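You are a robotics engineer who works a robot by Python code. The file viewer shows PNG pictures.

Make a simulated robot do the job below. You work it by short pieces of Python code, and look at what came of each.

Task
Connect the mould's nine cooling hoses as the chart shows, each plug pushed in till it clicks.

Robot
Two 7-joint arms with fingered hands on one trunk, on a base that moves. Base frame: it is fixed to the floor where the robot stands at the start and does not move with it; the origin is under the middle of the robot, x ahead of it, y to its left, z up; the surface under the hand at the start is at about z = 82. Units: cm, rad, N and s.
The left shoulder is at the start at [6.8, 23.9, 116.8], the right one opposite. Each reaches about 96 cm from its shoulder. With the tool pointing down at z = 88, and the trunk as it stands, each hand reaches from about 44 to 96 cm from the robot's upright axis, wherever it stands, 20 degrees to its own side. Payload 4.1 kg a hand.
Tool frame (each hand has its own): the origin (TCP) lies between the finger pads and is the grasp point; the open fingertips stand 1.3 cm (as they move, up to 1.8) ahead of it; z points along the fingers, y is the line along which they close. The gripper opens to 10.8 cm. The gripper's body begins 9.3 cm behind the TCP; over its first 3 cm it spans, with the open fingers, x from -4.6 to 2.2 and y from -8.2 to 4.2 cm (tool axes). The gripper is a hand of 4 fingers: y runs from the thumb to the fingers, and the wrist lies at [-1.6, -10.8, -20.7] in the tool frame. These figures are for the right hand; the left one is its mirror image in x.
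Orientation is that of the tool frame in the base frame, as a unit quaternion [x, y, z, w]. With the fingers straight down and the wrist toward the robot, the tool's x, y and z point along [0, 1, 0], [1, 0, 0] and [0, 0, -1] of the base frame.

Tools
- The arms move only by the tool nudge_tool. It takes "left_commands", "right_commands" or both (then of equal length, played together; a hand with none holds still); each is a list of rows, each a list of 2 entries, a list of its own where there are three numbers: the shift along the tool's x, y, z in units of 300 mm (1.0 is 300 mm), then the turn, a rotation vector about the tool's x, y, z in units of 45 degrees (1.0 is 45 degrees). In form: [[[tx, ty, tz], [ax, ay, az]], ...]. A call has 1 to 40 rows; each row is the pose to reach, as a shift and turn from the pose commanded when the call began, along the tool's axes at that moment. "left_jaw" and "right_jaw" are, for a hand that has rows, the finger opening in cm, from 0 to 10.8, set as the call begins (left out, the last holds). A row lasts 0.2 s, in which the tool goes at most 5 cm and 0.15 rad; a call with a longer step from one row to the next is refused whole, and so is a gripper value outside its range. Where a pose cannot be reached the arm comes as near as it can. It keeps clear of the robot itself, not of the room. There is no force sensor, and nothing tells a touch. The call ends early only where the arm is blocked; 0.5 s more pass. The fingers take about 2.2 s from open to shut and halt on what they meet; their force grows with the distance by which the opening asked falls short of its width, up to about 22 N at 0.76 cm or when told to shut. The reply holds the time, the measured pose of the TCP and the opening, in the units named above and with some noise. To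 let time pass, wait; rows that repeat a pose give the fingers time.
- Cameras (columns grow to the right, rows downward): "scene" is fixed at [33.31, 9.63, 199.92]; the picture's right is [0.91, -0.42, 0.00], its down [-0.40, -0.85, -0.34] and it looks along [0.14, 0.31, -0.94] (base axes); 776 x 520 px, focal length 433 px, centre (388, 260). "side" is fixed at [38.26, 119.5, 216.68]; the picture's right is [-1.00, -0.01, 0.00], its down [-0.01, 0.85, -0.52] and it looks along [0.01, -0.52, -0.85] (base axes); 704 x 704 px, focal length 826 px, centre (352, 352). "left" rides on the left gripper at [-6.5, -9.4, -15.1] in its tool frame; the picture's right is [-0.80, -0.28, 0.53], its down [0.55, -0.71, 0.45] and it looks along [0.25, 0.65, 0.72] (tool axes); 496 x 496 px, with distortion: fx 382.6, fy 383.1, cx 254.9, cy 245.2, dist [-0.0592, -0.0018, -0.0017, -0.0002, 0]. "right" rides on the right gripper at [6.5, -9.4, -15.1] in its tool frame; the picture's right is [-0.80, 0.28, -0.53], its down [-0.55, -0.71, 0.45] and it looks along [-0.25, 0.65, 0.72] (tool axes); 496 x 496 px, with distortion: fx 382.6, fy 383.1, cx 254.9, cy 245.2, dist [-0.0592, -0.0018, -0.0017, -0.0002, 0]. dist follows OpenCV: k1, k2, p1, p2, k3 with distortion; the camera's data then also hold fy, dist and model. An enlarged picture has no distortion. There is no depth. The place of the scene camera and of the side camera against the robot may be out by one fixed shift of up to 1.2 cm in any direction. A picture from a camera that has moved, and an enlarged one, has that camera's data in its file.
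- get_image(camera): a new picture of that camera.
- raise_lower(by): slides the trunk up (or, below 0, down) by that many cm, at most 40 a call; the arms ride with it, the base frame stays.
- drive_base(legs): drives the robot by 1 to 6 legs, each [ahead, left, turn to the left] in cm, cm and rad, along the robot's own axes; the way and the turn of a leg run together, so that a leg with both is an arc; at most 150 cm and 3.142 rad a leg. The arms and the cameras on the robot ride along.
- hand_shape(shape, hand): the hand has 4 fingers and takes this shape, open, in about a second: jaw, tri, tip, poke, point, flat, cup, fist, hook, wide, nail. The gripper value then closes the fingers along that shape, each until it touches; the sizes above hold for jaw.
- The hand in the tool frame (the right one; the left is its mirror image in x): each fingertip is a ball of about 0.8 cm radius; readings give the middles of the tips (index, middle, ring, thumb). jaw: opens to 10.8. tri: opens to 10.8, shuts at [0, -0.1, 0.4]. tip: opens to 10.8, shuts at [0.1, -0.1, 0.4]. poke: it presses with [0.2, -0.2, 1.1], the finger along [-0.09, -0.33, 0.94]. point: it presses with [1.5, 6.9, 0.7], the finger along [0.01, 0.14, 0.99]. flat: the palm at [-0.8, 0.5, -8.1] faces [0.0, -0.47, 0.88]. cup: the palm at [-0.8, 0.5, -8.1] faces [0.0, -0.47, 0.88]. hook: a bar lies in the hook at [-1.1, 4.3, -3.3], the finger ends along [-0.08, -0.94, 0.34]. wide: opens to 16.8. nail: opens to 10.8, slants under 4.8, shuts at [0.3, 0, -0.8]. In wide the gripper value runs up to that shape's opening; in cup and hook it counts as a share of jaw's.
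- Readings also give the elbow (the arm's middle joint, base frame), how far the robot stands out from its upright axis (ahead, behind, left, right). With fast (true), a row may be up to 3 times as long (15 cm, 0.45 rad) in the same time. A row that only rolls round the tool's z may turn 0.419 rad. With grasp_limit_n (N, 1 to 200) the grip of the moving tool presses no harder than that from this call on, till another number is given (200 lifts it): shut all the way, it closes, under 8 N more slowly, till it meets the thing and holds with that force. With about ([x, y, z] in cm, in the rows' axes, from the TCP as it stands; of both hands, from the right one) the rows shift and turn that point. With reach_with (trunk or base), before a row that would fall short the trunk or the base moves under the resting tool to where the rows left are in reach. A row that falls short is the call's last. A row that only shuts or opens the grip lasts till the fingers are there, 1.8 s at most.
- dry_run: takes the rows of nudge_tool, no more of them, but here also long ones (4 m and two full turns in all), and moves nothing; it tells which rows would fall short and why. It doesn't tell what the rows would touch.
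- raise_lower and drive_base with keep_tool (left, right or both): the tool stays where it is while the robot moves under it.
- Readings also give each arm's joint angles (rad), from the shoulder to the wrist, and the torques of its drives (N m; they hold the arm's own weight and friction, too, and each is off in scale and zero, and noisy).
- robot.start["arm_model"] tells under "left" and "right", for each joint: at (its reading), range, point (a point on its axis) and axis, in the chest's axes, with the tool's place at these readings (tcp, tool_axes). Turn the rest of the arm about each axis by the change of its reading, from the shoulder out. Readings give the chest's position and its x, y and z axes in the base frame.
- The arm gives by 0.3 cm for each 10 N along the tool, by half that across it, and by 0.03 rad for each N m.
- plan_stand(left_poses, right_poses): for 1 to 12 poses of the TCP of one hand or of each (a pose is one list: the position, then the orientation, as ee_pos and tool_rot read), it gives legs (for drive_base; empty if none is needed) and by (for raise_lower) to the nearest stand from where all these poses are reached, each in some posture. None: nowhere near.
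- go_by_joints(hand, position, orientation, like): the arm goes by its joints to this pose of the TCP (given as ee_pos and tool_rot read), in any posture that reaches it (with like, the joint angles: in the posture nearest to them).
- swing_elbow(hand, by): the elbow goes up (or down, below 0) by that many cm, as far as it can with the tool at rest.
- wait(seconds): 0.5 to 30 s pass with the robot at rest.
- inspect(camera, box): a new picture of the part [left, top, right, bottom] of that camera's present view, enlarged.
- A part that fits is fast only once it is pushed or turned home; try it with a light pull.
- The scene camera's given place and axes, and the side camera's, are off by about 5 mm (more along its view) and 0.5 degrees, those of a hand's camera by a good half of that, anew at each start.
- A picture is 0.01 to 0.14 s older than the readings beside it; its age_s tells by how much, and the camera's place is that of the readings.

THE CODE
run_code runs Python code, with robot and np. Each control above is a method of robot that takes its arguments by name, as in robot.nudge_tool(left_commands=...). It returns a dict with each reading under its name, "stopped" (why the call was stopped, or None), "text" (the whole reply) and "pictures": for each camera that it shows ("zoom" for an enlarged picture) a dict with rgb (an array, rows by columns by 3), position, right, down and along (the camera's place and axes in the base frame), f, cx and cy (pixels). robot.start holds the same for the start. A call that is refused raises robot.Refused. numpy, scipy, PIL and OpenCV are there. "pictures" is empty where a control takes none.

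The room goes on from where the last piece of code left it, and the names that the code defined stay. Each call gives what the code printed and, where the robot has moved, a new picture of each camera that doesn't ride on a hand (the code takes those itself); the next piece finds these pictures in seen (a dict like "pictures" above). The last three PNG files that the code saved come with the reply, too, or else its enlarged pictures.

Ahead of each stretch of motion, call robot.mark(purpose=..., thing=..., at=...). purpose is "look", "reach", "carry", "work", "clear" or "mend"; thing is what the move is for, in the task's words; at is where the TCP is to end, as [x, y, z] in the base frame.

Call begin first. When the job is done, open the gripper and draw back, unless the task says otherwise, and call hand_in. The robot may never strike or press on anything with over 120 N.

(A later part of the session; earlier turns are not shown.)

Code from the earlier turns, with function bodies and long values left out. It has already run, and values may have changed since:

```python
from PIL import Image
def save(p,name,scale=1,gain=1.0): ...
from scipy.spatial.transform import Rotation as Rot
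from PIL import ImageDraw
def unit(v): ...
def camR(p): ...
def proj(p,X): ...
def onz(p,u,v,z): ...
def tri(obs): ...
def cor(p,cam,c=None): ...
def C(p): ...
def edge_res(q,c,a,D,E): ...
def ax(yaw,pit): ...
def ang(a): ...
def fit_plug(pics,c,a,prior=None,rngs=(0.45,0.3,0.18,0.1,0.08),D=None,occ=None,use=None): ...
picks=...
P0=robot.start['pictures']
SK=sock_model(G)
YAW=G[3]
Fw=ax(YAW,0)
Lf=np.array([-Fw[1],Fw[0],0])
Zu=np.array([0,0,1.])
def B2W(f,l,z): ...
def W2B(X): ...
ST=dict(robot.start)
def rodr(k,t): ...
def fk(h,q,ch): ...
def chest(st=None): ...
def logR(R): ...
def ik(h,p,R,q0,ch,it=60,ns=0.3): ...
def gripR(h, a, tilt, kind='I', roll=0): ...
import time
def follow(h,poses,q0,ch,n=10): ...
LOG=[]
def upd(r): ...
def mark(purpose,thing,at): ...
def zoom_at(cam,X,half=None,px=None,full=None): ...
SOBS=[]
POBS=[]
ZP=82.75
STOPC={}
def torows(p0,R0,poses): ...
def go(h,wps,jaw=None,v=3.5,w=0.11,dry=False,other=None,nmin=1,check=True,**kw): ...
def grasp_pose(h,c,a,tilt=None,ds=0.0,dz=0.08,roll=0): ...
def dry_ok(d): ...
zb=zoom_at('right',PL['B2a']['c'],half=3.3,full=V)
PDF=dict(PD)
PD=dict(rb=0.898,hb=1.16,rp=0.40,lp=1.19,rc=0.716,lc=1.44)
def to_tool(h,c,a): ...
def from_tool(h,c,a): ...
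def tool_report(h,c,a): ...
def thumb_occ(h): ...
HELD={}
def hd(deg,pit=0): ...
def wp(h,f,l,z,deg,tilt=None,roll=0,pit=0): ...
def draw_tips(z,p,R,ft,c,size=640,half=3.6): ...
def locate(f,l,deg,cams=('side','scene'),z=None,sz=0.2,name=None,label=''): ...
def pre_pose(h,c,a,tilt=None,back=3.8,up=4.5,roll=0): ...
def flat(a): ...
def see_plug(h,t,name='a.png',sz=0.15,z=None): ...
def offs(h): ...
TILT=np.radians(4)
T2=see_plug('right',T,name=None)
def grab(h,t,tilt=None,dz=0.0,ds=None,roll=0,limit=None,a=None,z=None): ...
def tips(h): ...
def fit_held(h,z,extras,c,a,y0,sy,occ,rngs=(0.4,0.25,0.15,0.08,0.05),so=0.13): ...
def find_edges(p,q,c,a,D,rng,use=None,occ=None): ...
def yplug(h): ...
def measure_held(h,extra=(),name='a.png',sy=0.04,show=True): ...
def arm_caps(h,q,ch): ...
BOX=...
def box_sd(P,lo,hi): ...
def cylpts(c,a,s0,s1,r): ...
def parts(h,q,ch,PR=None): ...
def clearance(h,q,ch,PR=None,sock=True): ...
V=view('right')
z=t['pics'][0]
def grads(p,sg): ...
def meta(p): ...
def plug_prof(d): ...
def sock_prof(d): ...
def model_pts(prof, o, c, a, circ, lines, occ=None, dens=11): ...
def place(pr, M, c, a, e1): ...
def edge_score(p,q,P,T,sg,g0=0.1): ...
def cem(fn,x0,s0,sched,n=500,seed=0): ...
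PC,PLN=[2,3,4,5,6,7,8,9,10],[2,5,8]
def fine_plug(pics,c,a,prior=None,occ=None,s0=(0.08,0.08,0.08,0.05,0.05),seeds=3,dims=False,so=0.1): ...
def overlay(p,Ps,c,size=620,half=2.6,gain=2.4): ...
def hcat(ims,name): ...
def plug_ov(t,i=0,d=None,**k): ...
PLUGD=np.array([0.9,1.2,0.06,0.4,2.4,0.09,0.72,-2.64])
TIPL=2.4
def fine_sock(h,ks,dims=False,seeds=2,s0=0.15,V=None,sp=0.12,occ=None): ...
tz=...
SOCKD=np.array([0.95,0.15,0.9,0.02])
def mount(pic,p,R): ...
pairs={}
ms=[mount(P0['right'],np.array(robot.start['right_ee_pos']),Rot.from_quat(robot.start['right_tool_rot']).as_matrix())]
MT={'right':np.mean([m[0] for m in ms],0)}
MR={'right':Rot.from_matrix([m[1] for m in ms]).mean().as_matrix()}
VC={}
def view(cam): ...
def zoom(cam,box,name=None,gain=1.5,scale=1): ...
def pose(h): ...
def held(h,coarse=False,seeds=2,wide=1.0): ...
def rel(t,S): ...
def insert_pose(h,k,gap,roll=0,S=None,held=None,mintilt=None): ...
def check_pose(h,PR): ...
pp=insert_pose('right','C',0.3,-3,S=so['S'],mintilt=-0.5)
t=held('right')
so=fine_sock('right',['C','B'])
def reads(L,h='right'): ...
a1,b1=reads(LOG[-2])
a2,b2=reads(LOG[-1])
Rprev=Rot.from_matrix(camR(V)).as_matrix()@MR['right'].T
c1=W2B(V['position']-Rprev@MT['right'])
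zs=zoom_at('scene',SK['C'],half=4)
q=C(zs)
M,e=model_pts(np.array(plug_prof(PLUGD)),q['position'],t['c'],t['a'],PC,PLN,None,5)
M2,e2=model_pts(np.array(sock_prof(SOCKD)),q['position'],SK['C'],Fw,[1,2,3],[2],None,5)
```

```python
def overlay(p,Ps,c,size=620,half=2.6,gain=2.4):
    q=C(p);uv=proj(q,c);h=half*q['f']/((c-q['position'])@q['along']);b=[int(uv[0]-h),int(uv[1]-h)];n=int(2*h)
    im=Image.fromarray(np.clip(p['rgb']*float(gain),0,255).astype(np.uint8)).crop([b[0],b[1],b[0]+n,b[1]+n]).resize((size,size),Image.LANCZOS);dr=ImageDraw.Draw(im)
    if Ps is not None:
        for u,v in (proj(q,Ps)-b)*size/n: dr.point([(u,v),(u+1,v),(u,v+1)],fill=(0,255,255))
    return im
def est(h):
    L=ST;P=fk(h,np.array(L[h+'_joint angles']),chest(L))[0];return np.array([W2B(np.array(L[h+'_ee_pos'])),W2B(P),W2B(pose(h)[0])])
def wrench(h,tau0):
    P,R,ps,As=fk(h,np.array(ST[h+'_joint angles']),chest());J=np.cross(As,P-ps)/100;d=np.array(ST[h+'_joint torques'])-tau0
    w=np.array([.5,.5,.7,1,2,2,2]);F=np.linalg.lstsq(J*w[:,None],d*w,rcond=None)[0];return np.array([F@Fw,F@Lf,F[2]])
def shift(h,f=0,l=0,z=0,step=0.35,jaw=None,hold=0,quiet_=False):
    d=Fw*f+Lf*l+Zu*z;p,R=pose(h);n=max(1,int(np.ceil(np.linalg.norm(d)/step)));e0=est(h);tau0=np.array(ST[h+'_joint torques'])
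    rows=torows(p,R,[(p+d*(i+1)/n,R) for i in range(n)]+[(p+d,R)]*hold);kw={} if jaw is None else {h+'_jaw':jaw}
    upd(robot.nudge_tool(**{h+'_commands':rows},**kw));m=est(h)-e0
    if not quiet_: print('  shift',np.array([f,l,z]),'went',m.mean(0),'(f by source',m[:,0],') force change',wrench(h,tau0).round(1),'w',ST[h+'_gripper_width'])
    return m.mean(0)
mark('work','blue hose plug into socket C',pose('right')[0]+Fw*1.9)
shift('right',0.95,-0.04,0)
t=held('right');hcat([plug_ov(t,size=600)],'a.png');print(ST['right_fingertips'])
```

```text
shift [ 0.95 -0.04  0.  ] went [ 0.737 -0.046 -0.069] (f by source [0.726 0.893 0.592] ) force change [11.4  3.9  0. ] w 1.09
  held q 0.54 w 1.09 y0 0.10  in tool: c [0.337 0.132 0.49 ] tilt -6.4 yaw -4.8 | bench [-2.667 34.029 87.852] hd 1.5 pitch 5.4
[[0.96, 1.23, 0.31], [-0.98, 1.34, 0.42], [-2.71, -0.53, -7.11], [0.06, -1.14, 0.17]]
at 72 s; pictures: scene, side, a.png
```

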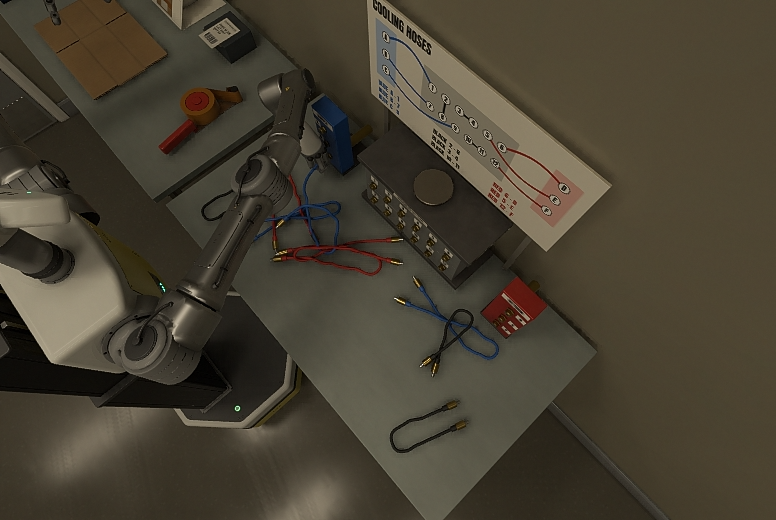

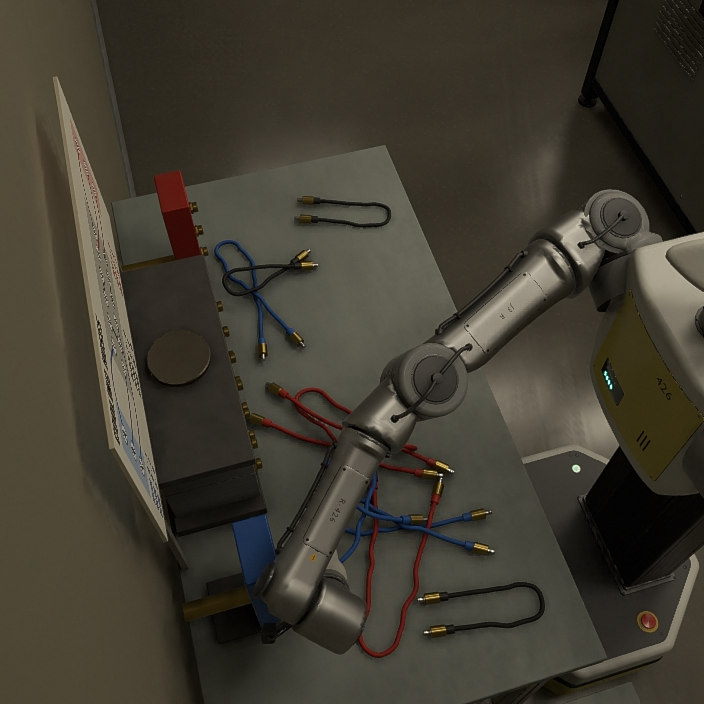

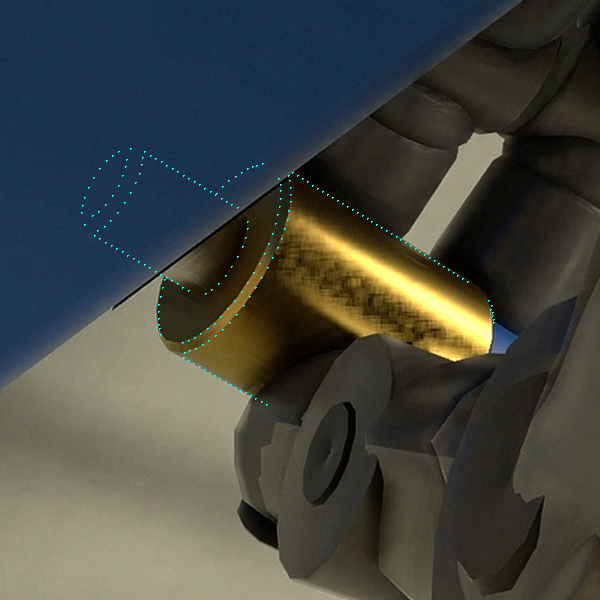

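```python
BOX['bench2']=([-46,60,70],[22,170,86]);BOX['things2']=([-36,66,86],[15,110,98])
def arm_spheres(h,q,ch):
    pt=parts(h,q,ch);P,R,ps,As=fk(h,q,ch);o=[]
    for k,(X,r) in pt.items(): o+=[np.c_[X,np.broadcast_to(r,len(X))]]
    o+=[np.c_[ps[1]+(ps[3]-ps[1])*np.linspace(0,1,6)[:,None],[6.5]*6]]
    o+=[np.c_[P+np.array(ST[h+'_fingertips'])@R.T,[1.5]*4]]
    return np.concatenate(o)
def sph_dist(A,B): return (np.linalg.norm(A[:,None,:3]-B[None,:,:3],axis=-1)-A[:,None,3]-B[None,:,3]).min()
def look_pose(h,campos,target,uv,spin):
    v=unit(np.array([(uv[0]-255)/383,(uv[1]-245)/383,1.]));vt=MR[h]@v;d=unit(target-campos)
    k=np.cross(vt,d);R=rodr(d,spin)@rodr(unit(k),np.arctan2(np.linalg.norm(k),vt@d));return campos-R@MT[h],R
def find_look(h,target,cands,uvs,avoid,nbest=5):
    q0=np.array(ST[h+'_joint angles']);p0,R0=pose(h);ch=chest();out=[]
    for cp in cands:
        for uv in uvs:
            for spin in np.arange(0,6.28,0.35):
                p,R=look_pose(h,B2W(*cp),target,uv,spin);rot=np.linalg.norm(logR(R@R0.T))
                if rot>2.0: continue
                q,e,mg,ps,w=follow(h,[(p,R)],q0,ch,n=4)
                if e>0.01 or mg<0.15: continue
                S=arm_spheres(h,q,ch);B=W2B(S[:,:3]);cl=min((box_sd(B,*b)-S[:,3]).min() for b in BOX.values());ca=sph_dist(S,avoid)
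                if cl>3 and ca>4: out.append((rot*25+np.linalg.norm(p-p0)-5*min(mg,.5),cp,uv,round(spin,2),round(mg,2),round(cl,1),round(ca,1),p,R))
    out.sort(key=lambda o:o[0])
    for o in out[:nbest]: print(round(o[0]),o[1:7],W2B(o[7]).round())
    return out
av=arm_spheres('right',np.array(ST['right_joint angles']),chest())
X=onz(C(P0['scene']),197,103,92);print('tape',W2B(X),'printer',W2B(onz(C(P0['scene']),228,35,92)))
t0=time.time()
out=find_look('left',SK['C'],[(-8,60,96),(-12,60,98),(-6,64,102),(-16,58,96),(-20,58,98),(-4,57,94)],[(400,100),(420,250),(330,50),(420,400)],av,12);print(time.time()-t0)
```

```text
tape [-17.92   73.072  92.   ] printer [ 4.627 88.71  92.   ]
4.481410264968872
at 72 s; pictures: none, as the robot has not moved
```

```python
def find_look(h,target,cands,uvs,avoid,nbest=5,maxrot=2.6,dbg=False):
    q0=np.array(ST[h+'_joint angles']);p0,R0=pose(h);ch=chest();out=[];why={}
    for cp in cands:
        for uv in uvs:
            for spin in np.arange(0,6.28,0.3):
                p,R=look_pose(h,B2W(*cp),target,uv,spin);rot=np.linalg.norm(logR(R@R0.T))
                if rot>maxrot: continue
                q,e,mg,ps,w=follow(h,[(p,R)],q0,ch,n=5)
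                if e>0.01 or mg<0.12: why['ik']=why.get('ik',0)+1;continue
                S=arm_spheres(h,q,ch);B=W2B(S[:,:3]);ds={n:(box_sd(B,*b)-S[:,3]).min() for n,b in BOX.items()};n=min(ds,key=ds.get);cl=ds[n];ca=sph_dist(S,avoid)
                if cl<=2.5: why[n]=why.get(n,0)+1
                elif ca<=3: why['arm']=why.get('arm',0)+1
                else: out.append((rot*25+np.linalg.norm(p-p0)-20*min(mg,.5),cp,uv,round(spin,2),round(mg,2),round(cl,1),round(ca,1),p,R))
    out.sort(key=lambda o:o[0]);print(why)
    for o in out[:nbest]: print(round(o[0]),o[1:7],W2B(o[7]).round())
    return out
X=tri([(C(P0['scene']),197,103),(C(P0['side']),0,0)][:1]+[(C(view('scene')),197,103)]) if False else None
out=find_look('left',SK['C'],[(-8,62,102),(-14,62,102),(-8,70,106),(-20,60,102),(-14,56,100),(-25,52,96),(-30,48,94),(-6,78,110)],[(400,100),(440,250),(330,50),(420,420),(150,60)],av,14)
```

```text
{'things2': 383, 'supply': 8, 'arm': 18, 'ik': 177, 'bench2': 54, 'bench': 27}
75 ((-6, 78, 110), (400, 100), np.float64(1.5), 0.7, np.float64(3.3), np.float64(10.9)) [  7.  65. 104.]
80 ((-6, 78, 110), (330, 50), np.float64(3.3), 0.83, np.float64(4.5), np.float64(11.7)) [  8.  66. 105.]
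85 ((-8, 70, 106), (330, 50), np.float64(3.6), 0.73, np.float64(3.6), np.float64(3.6)) [  7.  58. 102.]
85 ((-6, 78, 110), (330, 50), np.float64(3.6), 0.91, np.float64(3.6), np.float64(9.5)) [  7.  64. 108.]
91 ((-6, 78, 110), (150, 60), np.float64(4.8), 0.8, np.float64(2.9), np.float64(11.4)) [  8.  67. 103.]
95 ((-6, 78, 110), (150, 60), np.float64(5.1), 0.69, np.float64(5.5), np.float64(9.8)) [  8.  65. 107.]
at 72 s; pictures: none, as the robot has not moved
```

```python
H_before=(np.array([0.698,0.121,0.489]),unit([np.cos(np.radians(3.2)),np.sin(np.radians(-3.3)),np.sin(np.radians(-3.2))]))
mark('mend','blue hose plug at socket C',pose('right')[0]-Fw*3.8)
shift('right',-3.8,step=1.3)
t=held('right');so=fine_sock('right',['C','B']);rel(t,so['S'])
c,a=from_tool('right',*H_before);rel(dict(c=c,a=a),so['S'])
hcat(so['ims']+[plug_ov(t,size=500)],'a.png');print(ST['right_fingertips'])
```

```text
shift [-3.8  0.   0. ] went [-3.543  0.035  0.046] (f by source [-3.509 -3.726 -3.393] ) force change [-13.1  -5.5   1.2] w 0.99
  held q 0.78 w 0.99 y0 -0.07  in tool: c [ 0.467 -0.061  0.376] tilt -8.1 yaw -7.2 | bench [-5.914 34.248 87.987] hd 4.0 pitch 7.4
  sock ['C', 'B'] d(f,l,z) [-0.146 -0.123  0.102]  q 0.80
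  sock ['C', 'B'] d(f,l,z) [-0.146 -0.122  0.102]  q 0.80
  pin tip from the mouth: f -3.39 l 0.50 z 0.27 | yaw 4.0 pitch 7.4
  pin tip from the mouth: f -3.15 l 0.12 z -0.03 | yaw -0.2 pitch 2.8
[[1.04, 0.98, 0.31], [-0.9, 1.12, 0.46], [-2.71, -0.53, -7.11], [0.0, -1.17, 0.29]]
at 73 s; pictures: scene, side, a.png
```

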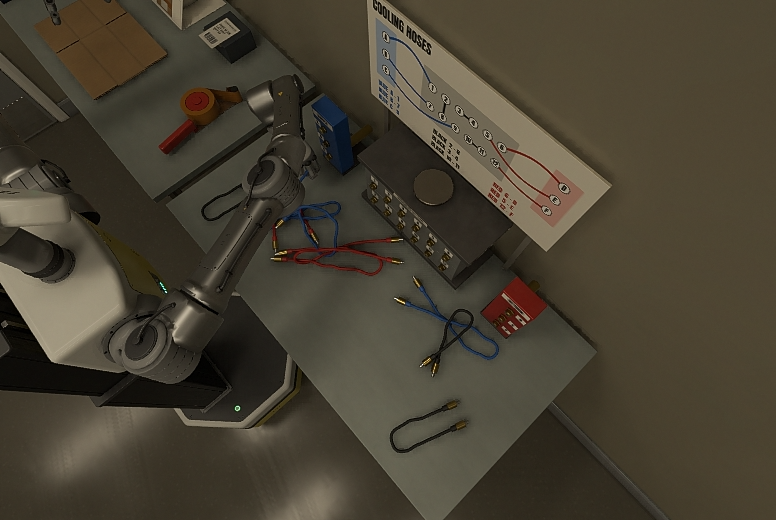

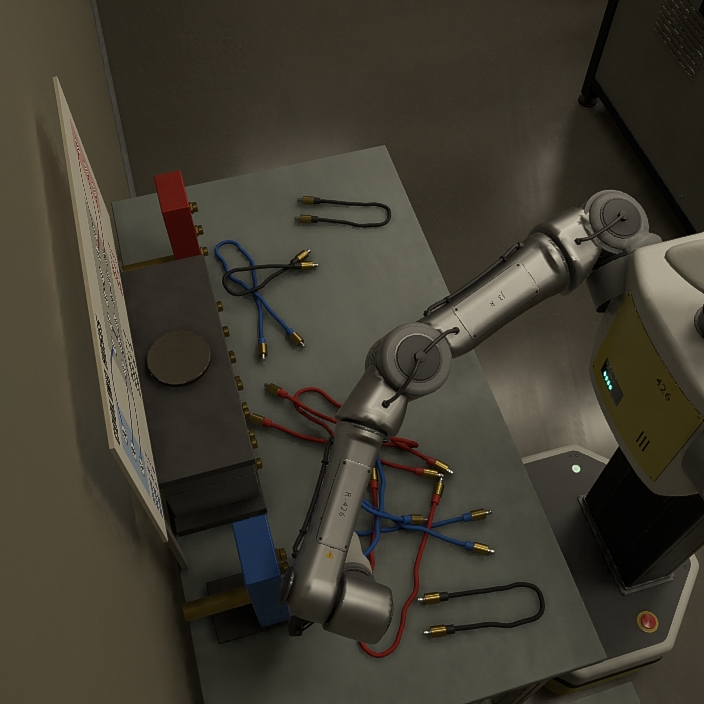

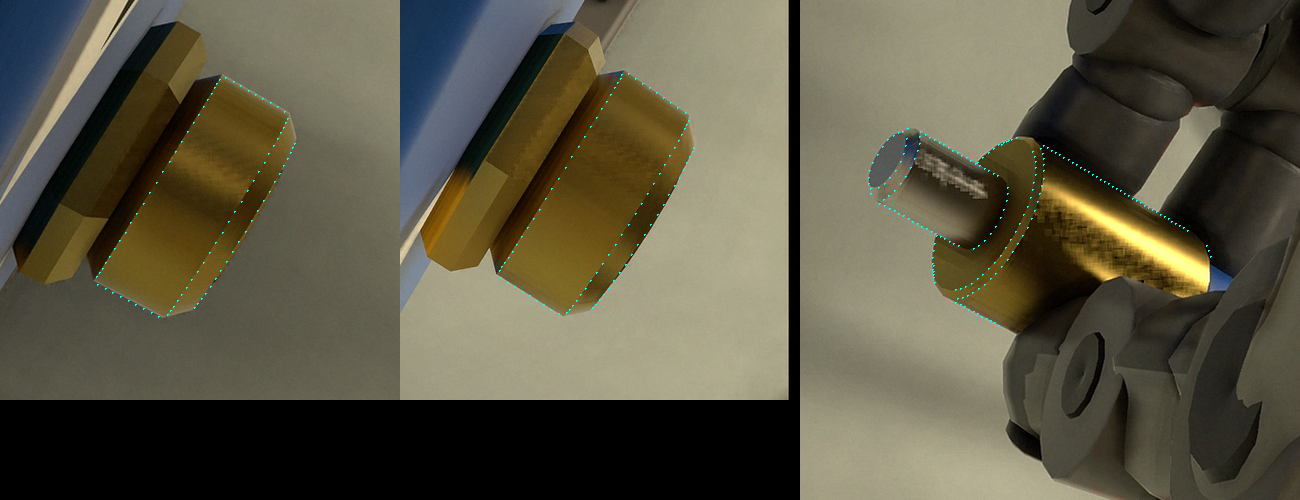

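```python
def with_stop(p):
    q=dict(meta(p));q['rgb']=p['rgb'];s=STOPC.get((p['cam'],p.get('stop',0)))
    if s is not None:
        c=cor(p,p['cam'],s)
        for k in('position','right','down','along'): q[k]=c[k]
    return q
for n,near in(('B2a',zb),):
    c0=np.array([39.70,45.05,83.35]);a0=ax(1.458,-0.05);obs_=[]
    for pk in picks[n]:
        pic=with_stop(pk[0]);t1=fit_plug([pic],c0,a0,D=PDF,prior=lambda c,a:np.r_[(c-c0)@unit(c0-pic['position'])*20,(a-a0)@unit(c0-pic['position'])*50])
        v=unit(c0-pic['position']);t1=fine_plug([pic],t1['c'],a0,prior=lambda c,a:(((c-c0)@v)/0.05)**2+(((a-a0)@v)/0.02)**2,s0=(.04,.04,.04,.02,.02),seeds=2)
        obs_.append((C(pic),*proj(C(pic),t1['c'])));print(pic['cam'],t1['q'])
    pic=with_stop(near);t1=fine_plug([pic],c0,a0,seeds=3);print('near',t1['c'],t1['q'],np.degrees(ang(t1['a'])))
    X,e=tri(obs_);print('far only',X,e);X2,e=tri(obs_+[(C(pic),*proj(C(pic),t1['c']))]*3);print('all',X2,e,'along-ray bias',(t1['c']-X2)@unit(X2-pic['position']))
```

```text
scene 0.8215713921604808
side 0.7942692654185339
left 0.6554312940722555
near [39.709 45.001 83.146] 0.8469297033823917 [83.479 -2.212]
far only [39.699 45.028 83.288] [0.01, 0.01, 0.01]
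all [39.702 45.036 83.259] [0.01, 0.02, 0.02, 0.01, 0.01, 0.01] along-ray bias 0.11843278424948471
at 73 s; pictures: none, as the robot has not moved
```

```python
save(view('right'),'a.png',2,1.8)
zoom('scene',[240,150,420,290],'b.png',scale=1.5,gain=2)
zoom('side',[270,430,510,670],'c.png',scale=1.4,gain=1.8)
for u,v in((420,590),(560,790),(330,990),(700,990),(300,700)): print(W2B(onz(C(view('right')),u/2,v/2,82.4)))
```

```text
[-5.959 29.939 82.4  ]
[-12.74   34.142  82.4  ]
[-7.158 41.523 82.4  ]
[-19.352  38.334  82.4  ]
[-3.682 35.141 82.4  ]
at 73 s; pictures: a.png, b.png, c.png
```

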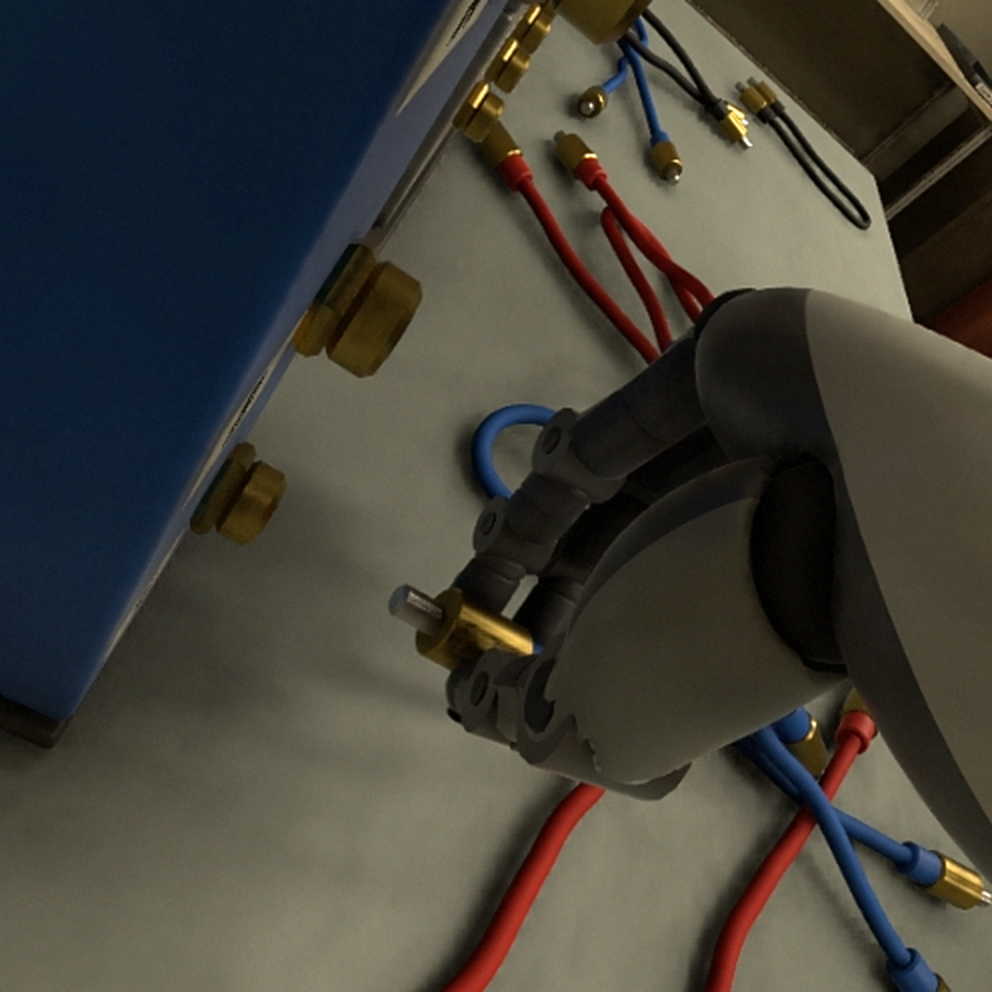

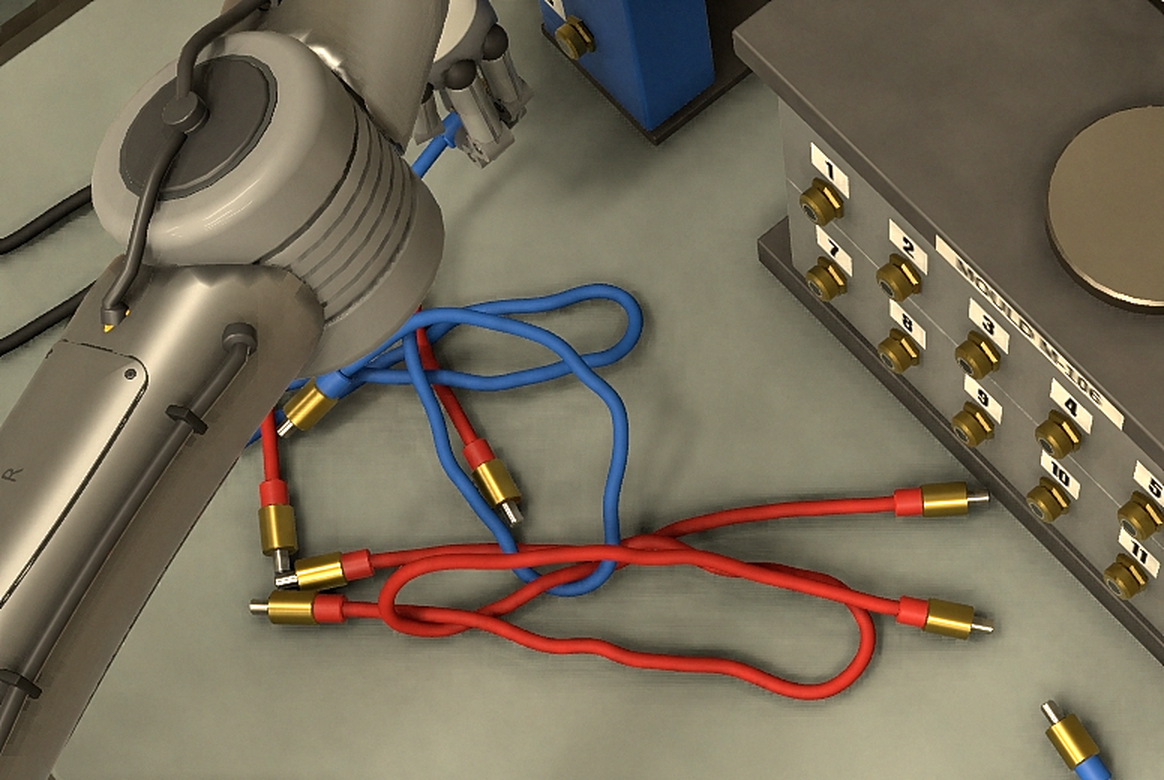

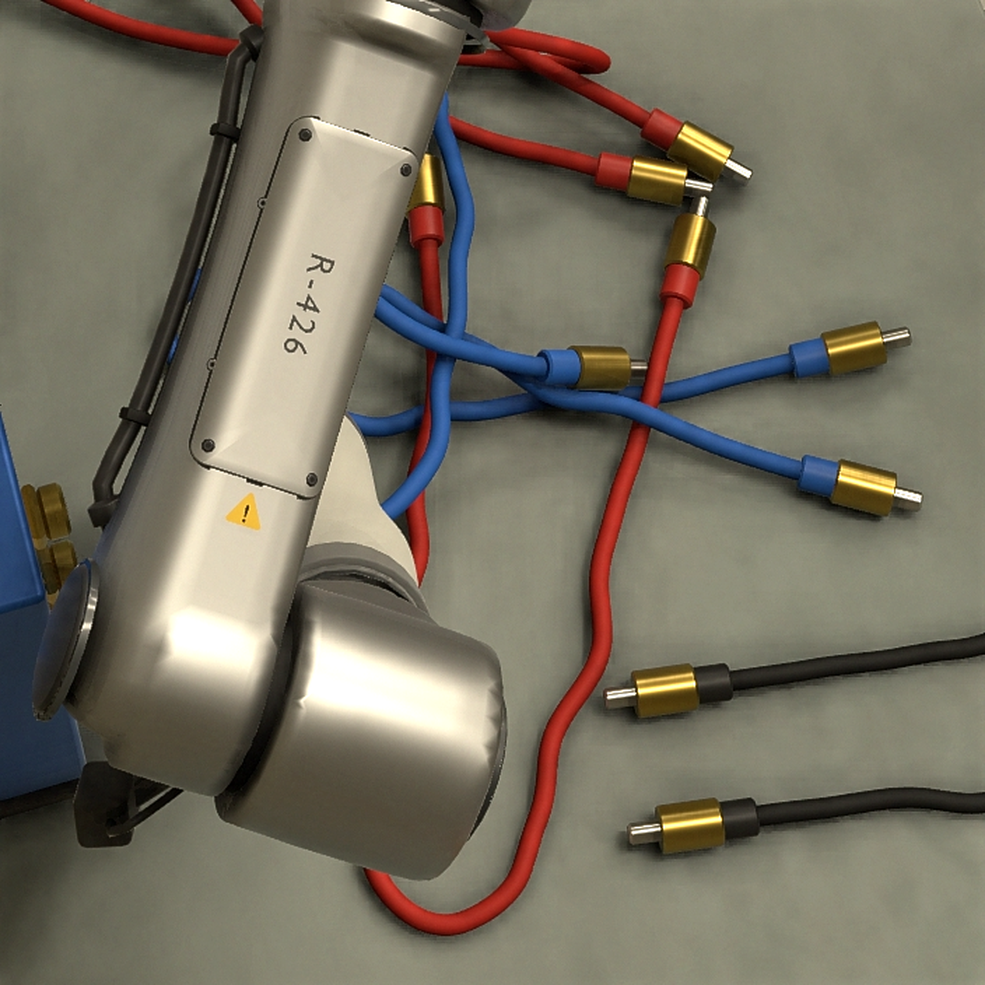

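```python
BIAS=0.13
def debias(h,t):
    t['c']=t['c']-unit(t['c']-view(h)['position'])*BIAS;return t
TILT=np.radians(9)
pp=(B2W(-7.6,32,83.55),gripR('right',hd(14),TILT));check_pose('right',pp)
mark('mend','blue hose plug',pp[0])
go('right',[(pp[0]+Zu*1.5,pp[1]),pp],v=2)
upd(robot.nudge_tool(right_commands=[[[0,0,0],[0,0,0]]]*3,right_jaw=3.2));print(ST['right_fingertips'],ST['right_gripper_width'])
HELD['right']=(np.array([0.5,0,0.7]),unit([1,0,0.15]))
save(view('right'),'b.png',2,1.8)
p,R=pose('right');c,a=from_tool('right',*HELD['right'])
T2=see_plug('right',dict(c=c,a=flat(a)),z=ZP)
```

```text
pose check: err 0.000 margin 0.36 wrist:supply 5.2 fore:supply 6.0 elbow:plate 12.9 j7:sB 8.8 cam:supply 6.6 hand:bench 3.5
right n=6 at [-7.673 31.865 83.521] err [-0.073 -0.135 -0.029] rot [ 0.     0.002 -0.003] w 0.95
[[0.96, 2.35, 0.57], [-0.91, 2.4, 0.4], [-2.71, -0.72, -5.97], [-0.08, -2.43, 0.35]] 3.16
  seen: moved [ 0.329 -0.093  0.046] inl 13 [29] sd [0.009 0.06  0.086]
  in tool: c [0.801 0.169 0.701] tilt 13.6 yaw -5.5 | bench [-6.75  31.929 82.964] hd 19.3 pitch -4.6
at 77 s; pictures: scene, side, b.png, a.png
```

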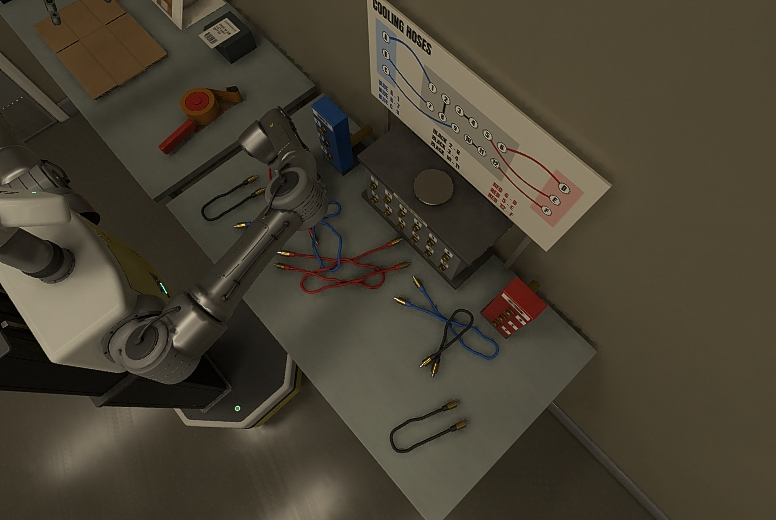

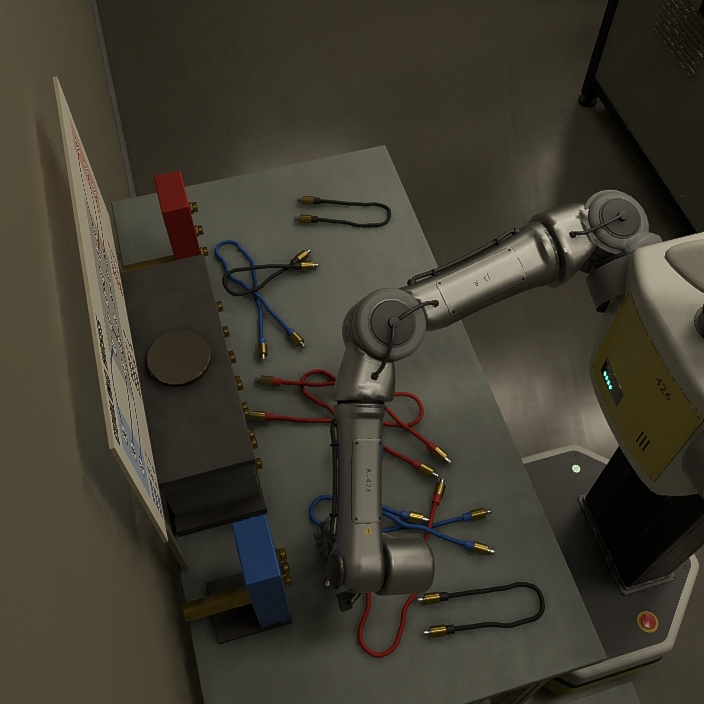

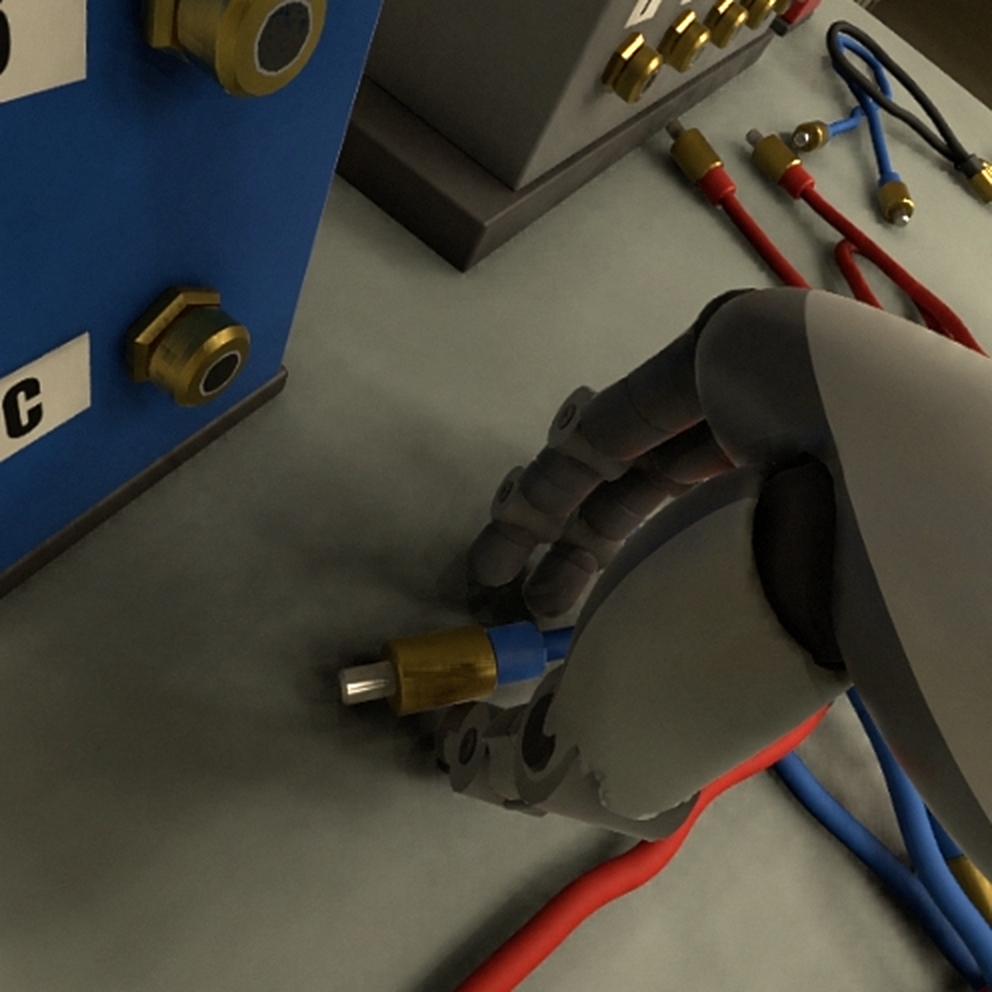

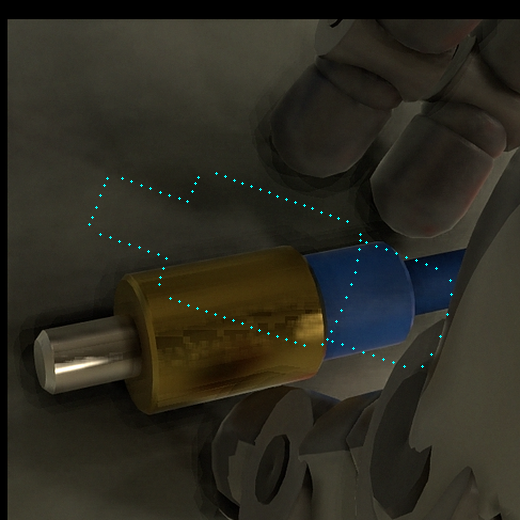

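```python
def see_plug(h,t,name='a.png',sz=0.2,z=None):
    z0=z or t['c'][2];zm=zoom_at(h,t['c'],half=3.6);occ=thumb_occ(h);best=None
    for dc in([0,0],[.4,0],[-.4,0],[0,.4],[0,-.4]):
        r=fit_plug([zm],t['c']+np.r_[dc,0],t['a'],prior=lambda c,a:np.array([(c[2]-z0)/sz*2,(a[2]-t['a'][2])/0.03]),occ=occ,rngs=(0.45,0.3,0.18,0.1,0.06))
        E=r['Es'][0];r['inl']=int((np.abs(edge_res(C(zm),r['c'],r['a'],PD,E)/E['w'][E['ok']])<1.0).sum())
        if best is None or r['inl']>best['inl']: best=r
        if r['inl']>60: break
    r=fine_plug([zm],best['c'],best['a'],occ=occ,prior=lambda c,a:0.5*((c[:,2]-z0)/0.3)**2,seeds=2,s0=(.07,.07,.09,.03,.04));debias(h,r)
    print('  seen q %.2f: moved'%r['q'],W2B(r['c'])-W2B(t['c']),end='');tool_report(h,r['c'],r['a'])
    if name: hcat([plug_ov(r,size=480,half=3.4)],name)
    return r
def from_px(p,cuv,tuv,s=2,z=None):
    z=z or ZP;c=onz(C(p),cuv[0]/s,cuv[1]/s,z);return dict(c=c,a=unit(onz(C(p),tuv[0]/s,tuv[1]/s,z)-c))
T2=see_plug('right',from_px(view('right'),(442,668),(345,686)),name=None)
DS=-1.7;TIPC=np.array([0.0,0.0,0.38])
def shut(h,ds):
    upd(robot.nudge_tool(**{h+'_commands':[[[0,0,0],[0,0,0]]]*5,h+'_jaw':0}))
    if ST[h+'_gripper_width']>1.3: upd(robot.wait(seconds=0.5))
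    print('  shut: w',ST[h+'_gripper_width'],ST[h+'_fingertips']);sx=1 if h=='right' else -1
    a=np.array([np.cos(TILT)*sx,0,np.sin(TILT)]);HELD[h]=(np.array([0,0,0.45])-a*ds,a)
g,Rg=grasp_pose('right',T2['c'],flat(T2['a']),ds=DS,dz=0.13);print(W2B(g));check_pose('right',(g,Rg))
mark('mend','blue hose plug',g)
go('right',[(g,Rg)],v=1.5)
shut('right',DS)
t=held('right',coarse=True);hcat([plug_ov(t,size=700,half=3.6)],'a.png')
```

```text
seen q 0.82: moved [0.077 0.126 0.103]  in tool: c [ 0.983 -1.023  0.706] tilt 14.9 yaw -36.7 | bench [-6.857 33.13  82.989] hd 50.6 pitch -4.7
[-7.975 31.771 83.494]
  pose check: err 0.000 margin 0.64 wrist:sA 9.2 fore:sA 10.3 elbow:plate 15.4 j7:sB 11.0 cam:sA 12.5 hand:bench 3.4
right n=8 at [-7.986 32.052 83.347] err [-0.012  0.281 -0.147] rot [-0.002 -0.001 -0.001] w 3.24
  shut: w 0.69 [[0.96, 1.0, 0.41], [-0.78, 0.94, 0.47], [-2.68, -0.71, -6.72], [0.0, -1.38, 0.22]]
  held q 0.83 w 0.69 y0 -0.19  in tool: c [ 1.722 -0.386  0.753] tilt 12.3 yaw -8.1 | bench [-7.142 33.72  82.863] hd 58.6 pitch -3.4
at 81 s; pictures: scene, side, a.png
```

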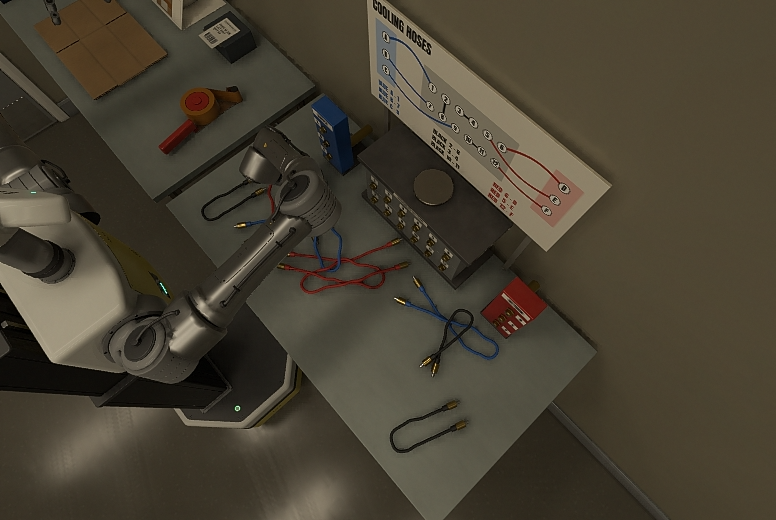

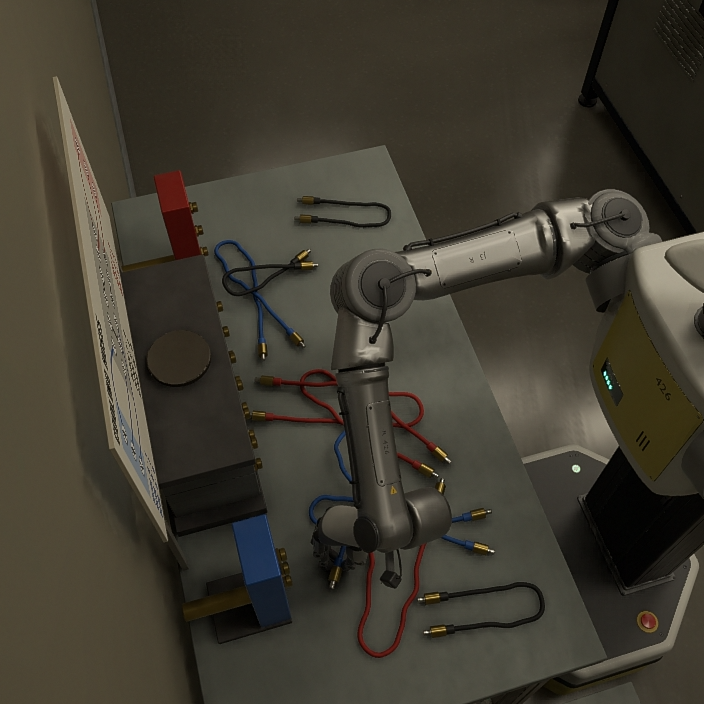

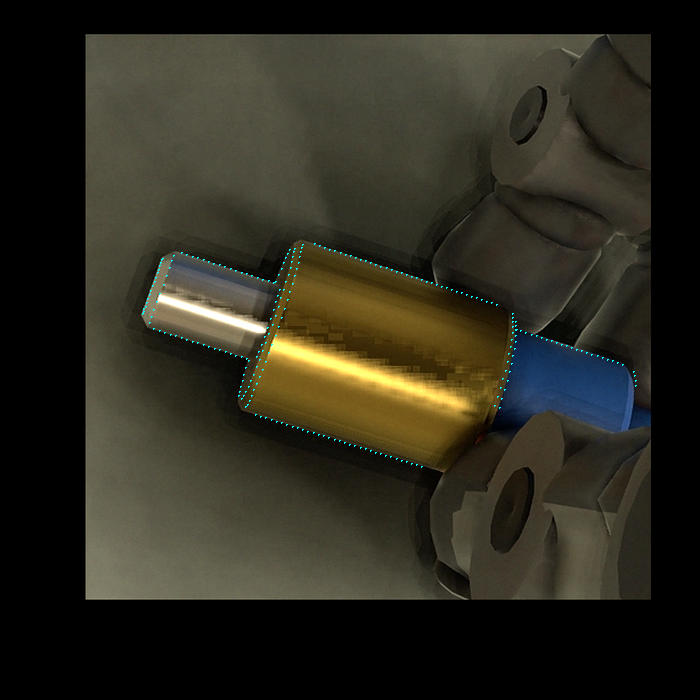

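```python
def yplug(h): f=np.array(ST[h+'_fingertips']);return (f[0,1]+f[1,1]+f[3,1]-1.5)/3-0.3
def held(h,coarse=False,seeds=2,wide=1.0):
    p,R=pose(h);c,a=from_tool(h,*HELD[h]);c=c+unit(c-view(h)['position'])*BIAS;z=zoom_at(h,c+a*0.1,half=3.0);occ=thumb_occ(h);y0=float((c-p)@R[:,1])
    pr=lambda c,a:0.5*(((c-p)@R[:,1]-y0)/0.4)**2
    if coarse:
        t=fit_held(h,z,[],c,a,y0,0.3,occ);c,a=t['c'],t['a']
    t=fine_plug([z],c,a,occ=occ,prior=pr,seeds=seeds,s0=np.array([.09,.09,.09,.04,.04])*wide)
    if t['q']<0.7:
        t1=fit_held(h,z,[],c,a,y0,0.3,occ)
        for c1,a1,w in((t1['c'],t1['a'],1.3),(t['c'],t['a'],1.5),(c,a,2.5)):
            t2=fine_plug([z],c1,a1,occ=occ,prior=pr,seeds=3,s0=np.array([.09,.09,.09,.04,.04])*w)
            if t2['q']>t['q']: t=t2
    t2=fine_plug([z],t['c'],t['a'],occ=occ,prior=pr,seeds=1,s0=(.04,.04,.06,.015,.015))
    if t2['q']>t['q']-0.02: t=t2
    t['ov']=plug_ov(t,size=500,half=3);debias(h,t)
    print('  held q %.2f w %.2f'%(t['q'],ST[h+'_gripper_width']),end='');HELD[h]=tool_report(h,t['c'],t['a']);return t
pp=insert_pose('right','C',2.5,0);check_pose('right',pp);check_pose('right',insert_pose('right','C',-1.2,0))
mark('carry','blue hose plug to socket C',pp[0])
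p,R=pose('right')
go('right',[(p+Zu*2.5,R),pp],v=2.5)
t=held('right');so=fine_sock('right',['C','B']);rel(t,so['S'])
hcat(so['ims']+[t['ov']],'a.png');print(ST['right_fingertips']);save(view('right'),'b.png',2,2)
```

```text
pose check: err 0.000 margin 0.18 wrist:supply 3.5 fore:supply 4.7 elbow:supply 13.2 j7:sA 7.7 cam:supply 4.0 hand:sB 5.7
  pose check: err 0.000 margin 0.20 wrist:supply 2.5 fore:supply 2.7 elbow:supply 12.5 j7:sA 4.4 cam:supply 2.8 hand:sB 2.5
right n=13 at [-6.803 33.802 88.286] err [-0.025 -0.114 -0.01 ] rot [0.002 0.001 0.004] w 0.21
  held q 0.77 w 0.21  in tool: c [ 1.82  -0.812  0.76 ] tilt 7.2 yaw -20.4 | bench [-4.769 34.342 87.934] hd 12.6 pitch 4.9
  sock ['C', 'B'] d(f,l,z) [-0.067 -0.028 -0.097]  q 0.81
  sock ['C', 'B'] d(f,l,z) [-0.067 -0.029 -0.098]  q 0.81
  pin tip from the mouth: f -2.37 l 0.85 z 0.31 | yaw 12.6 pitch 4.9
[[0.95, 0.75, 0.51], [-0.6, 0.87, 0.48], [-2.73, -0.41, -7.07], [-0.01, -1.49, 0.38]]
at 84 s; pictures: scene, side, a.png, b.png
```

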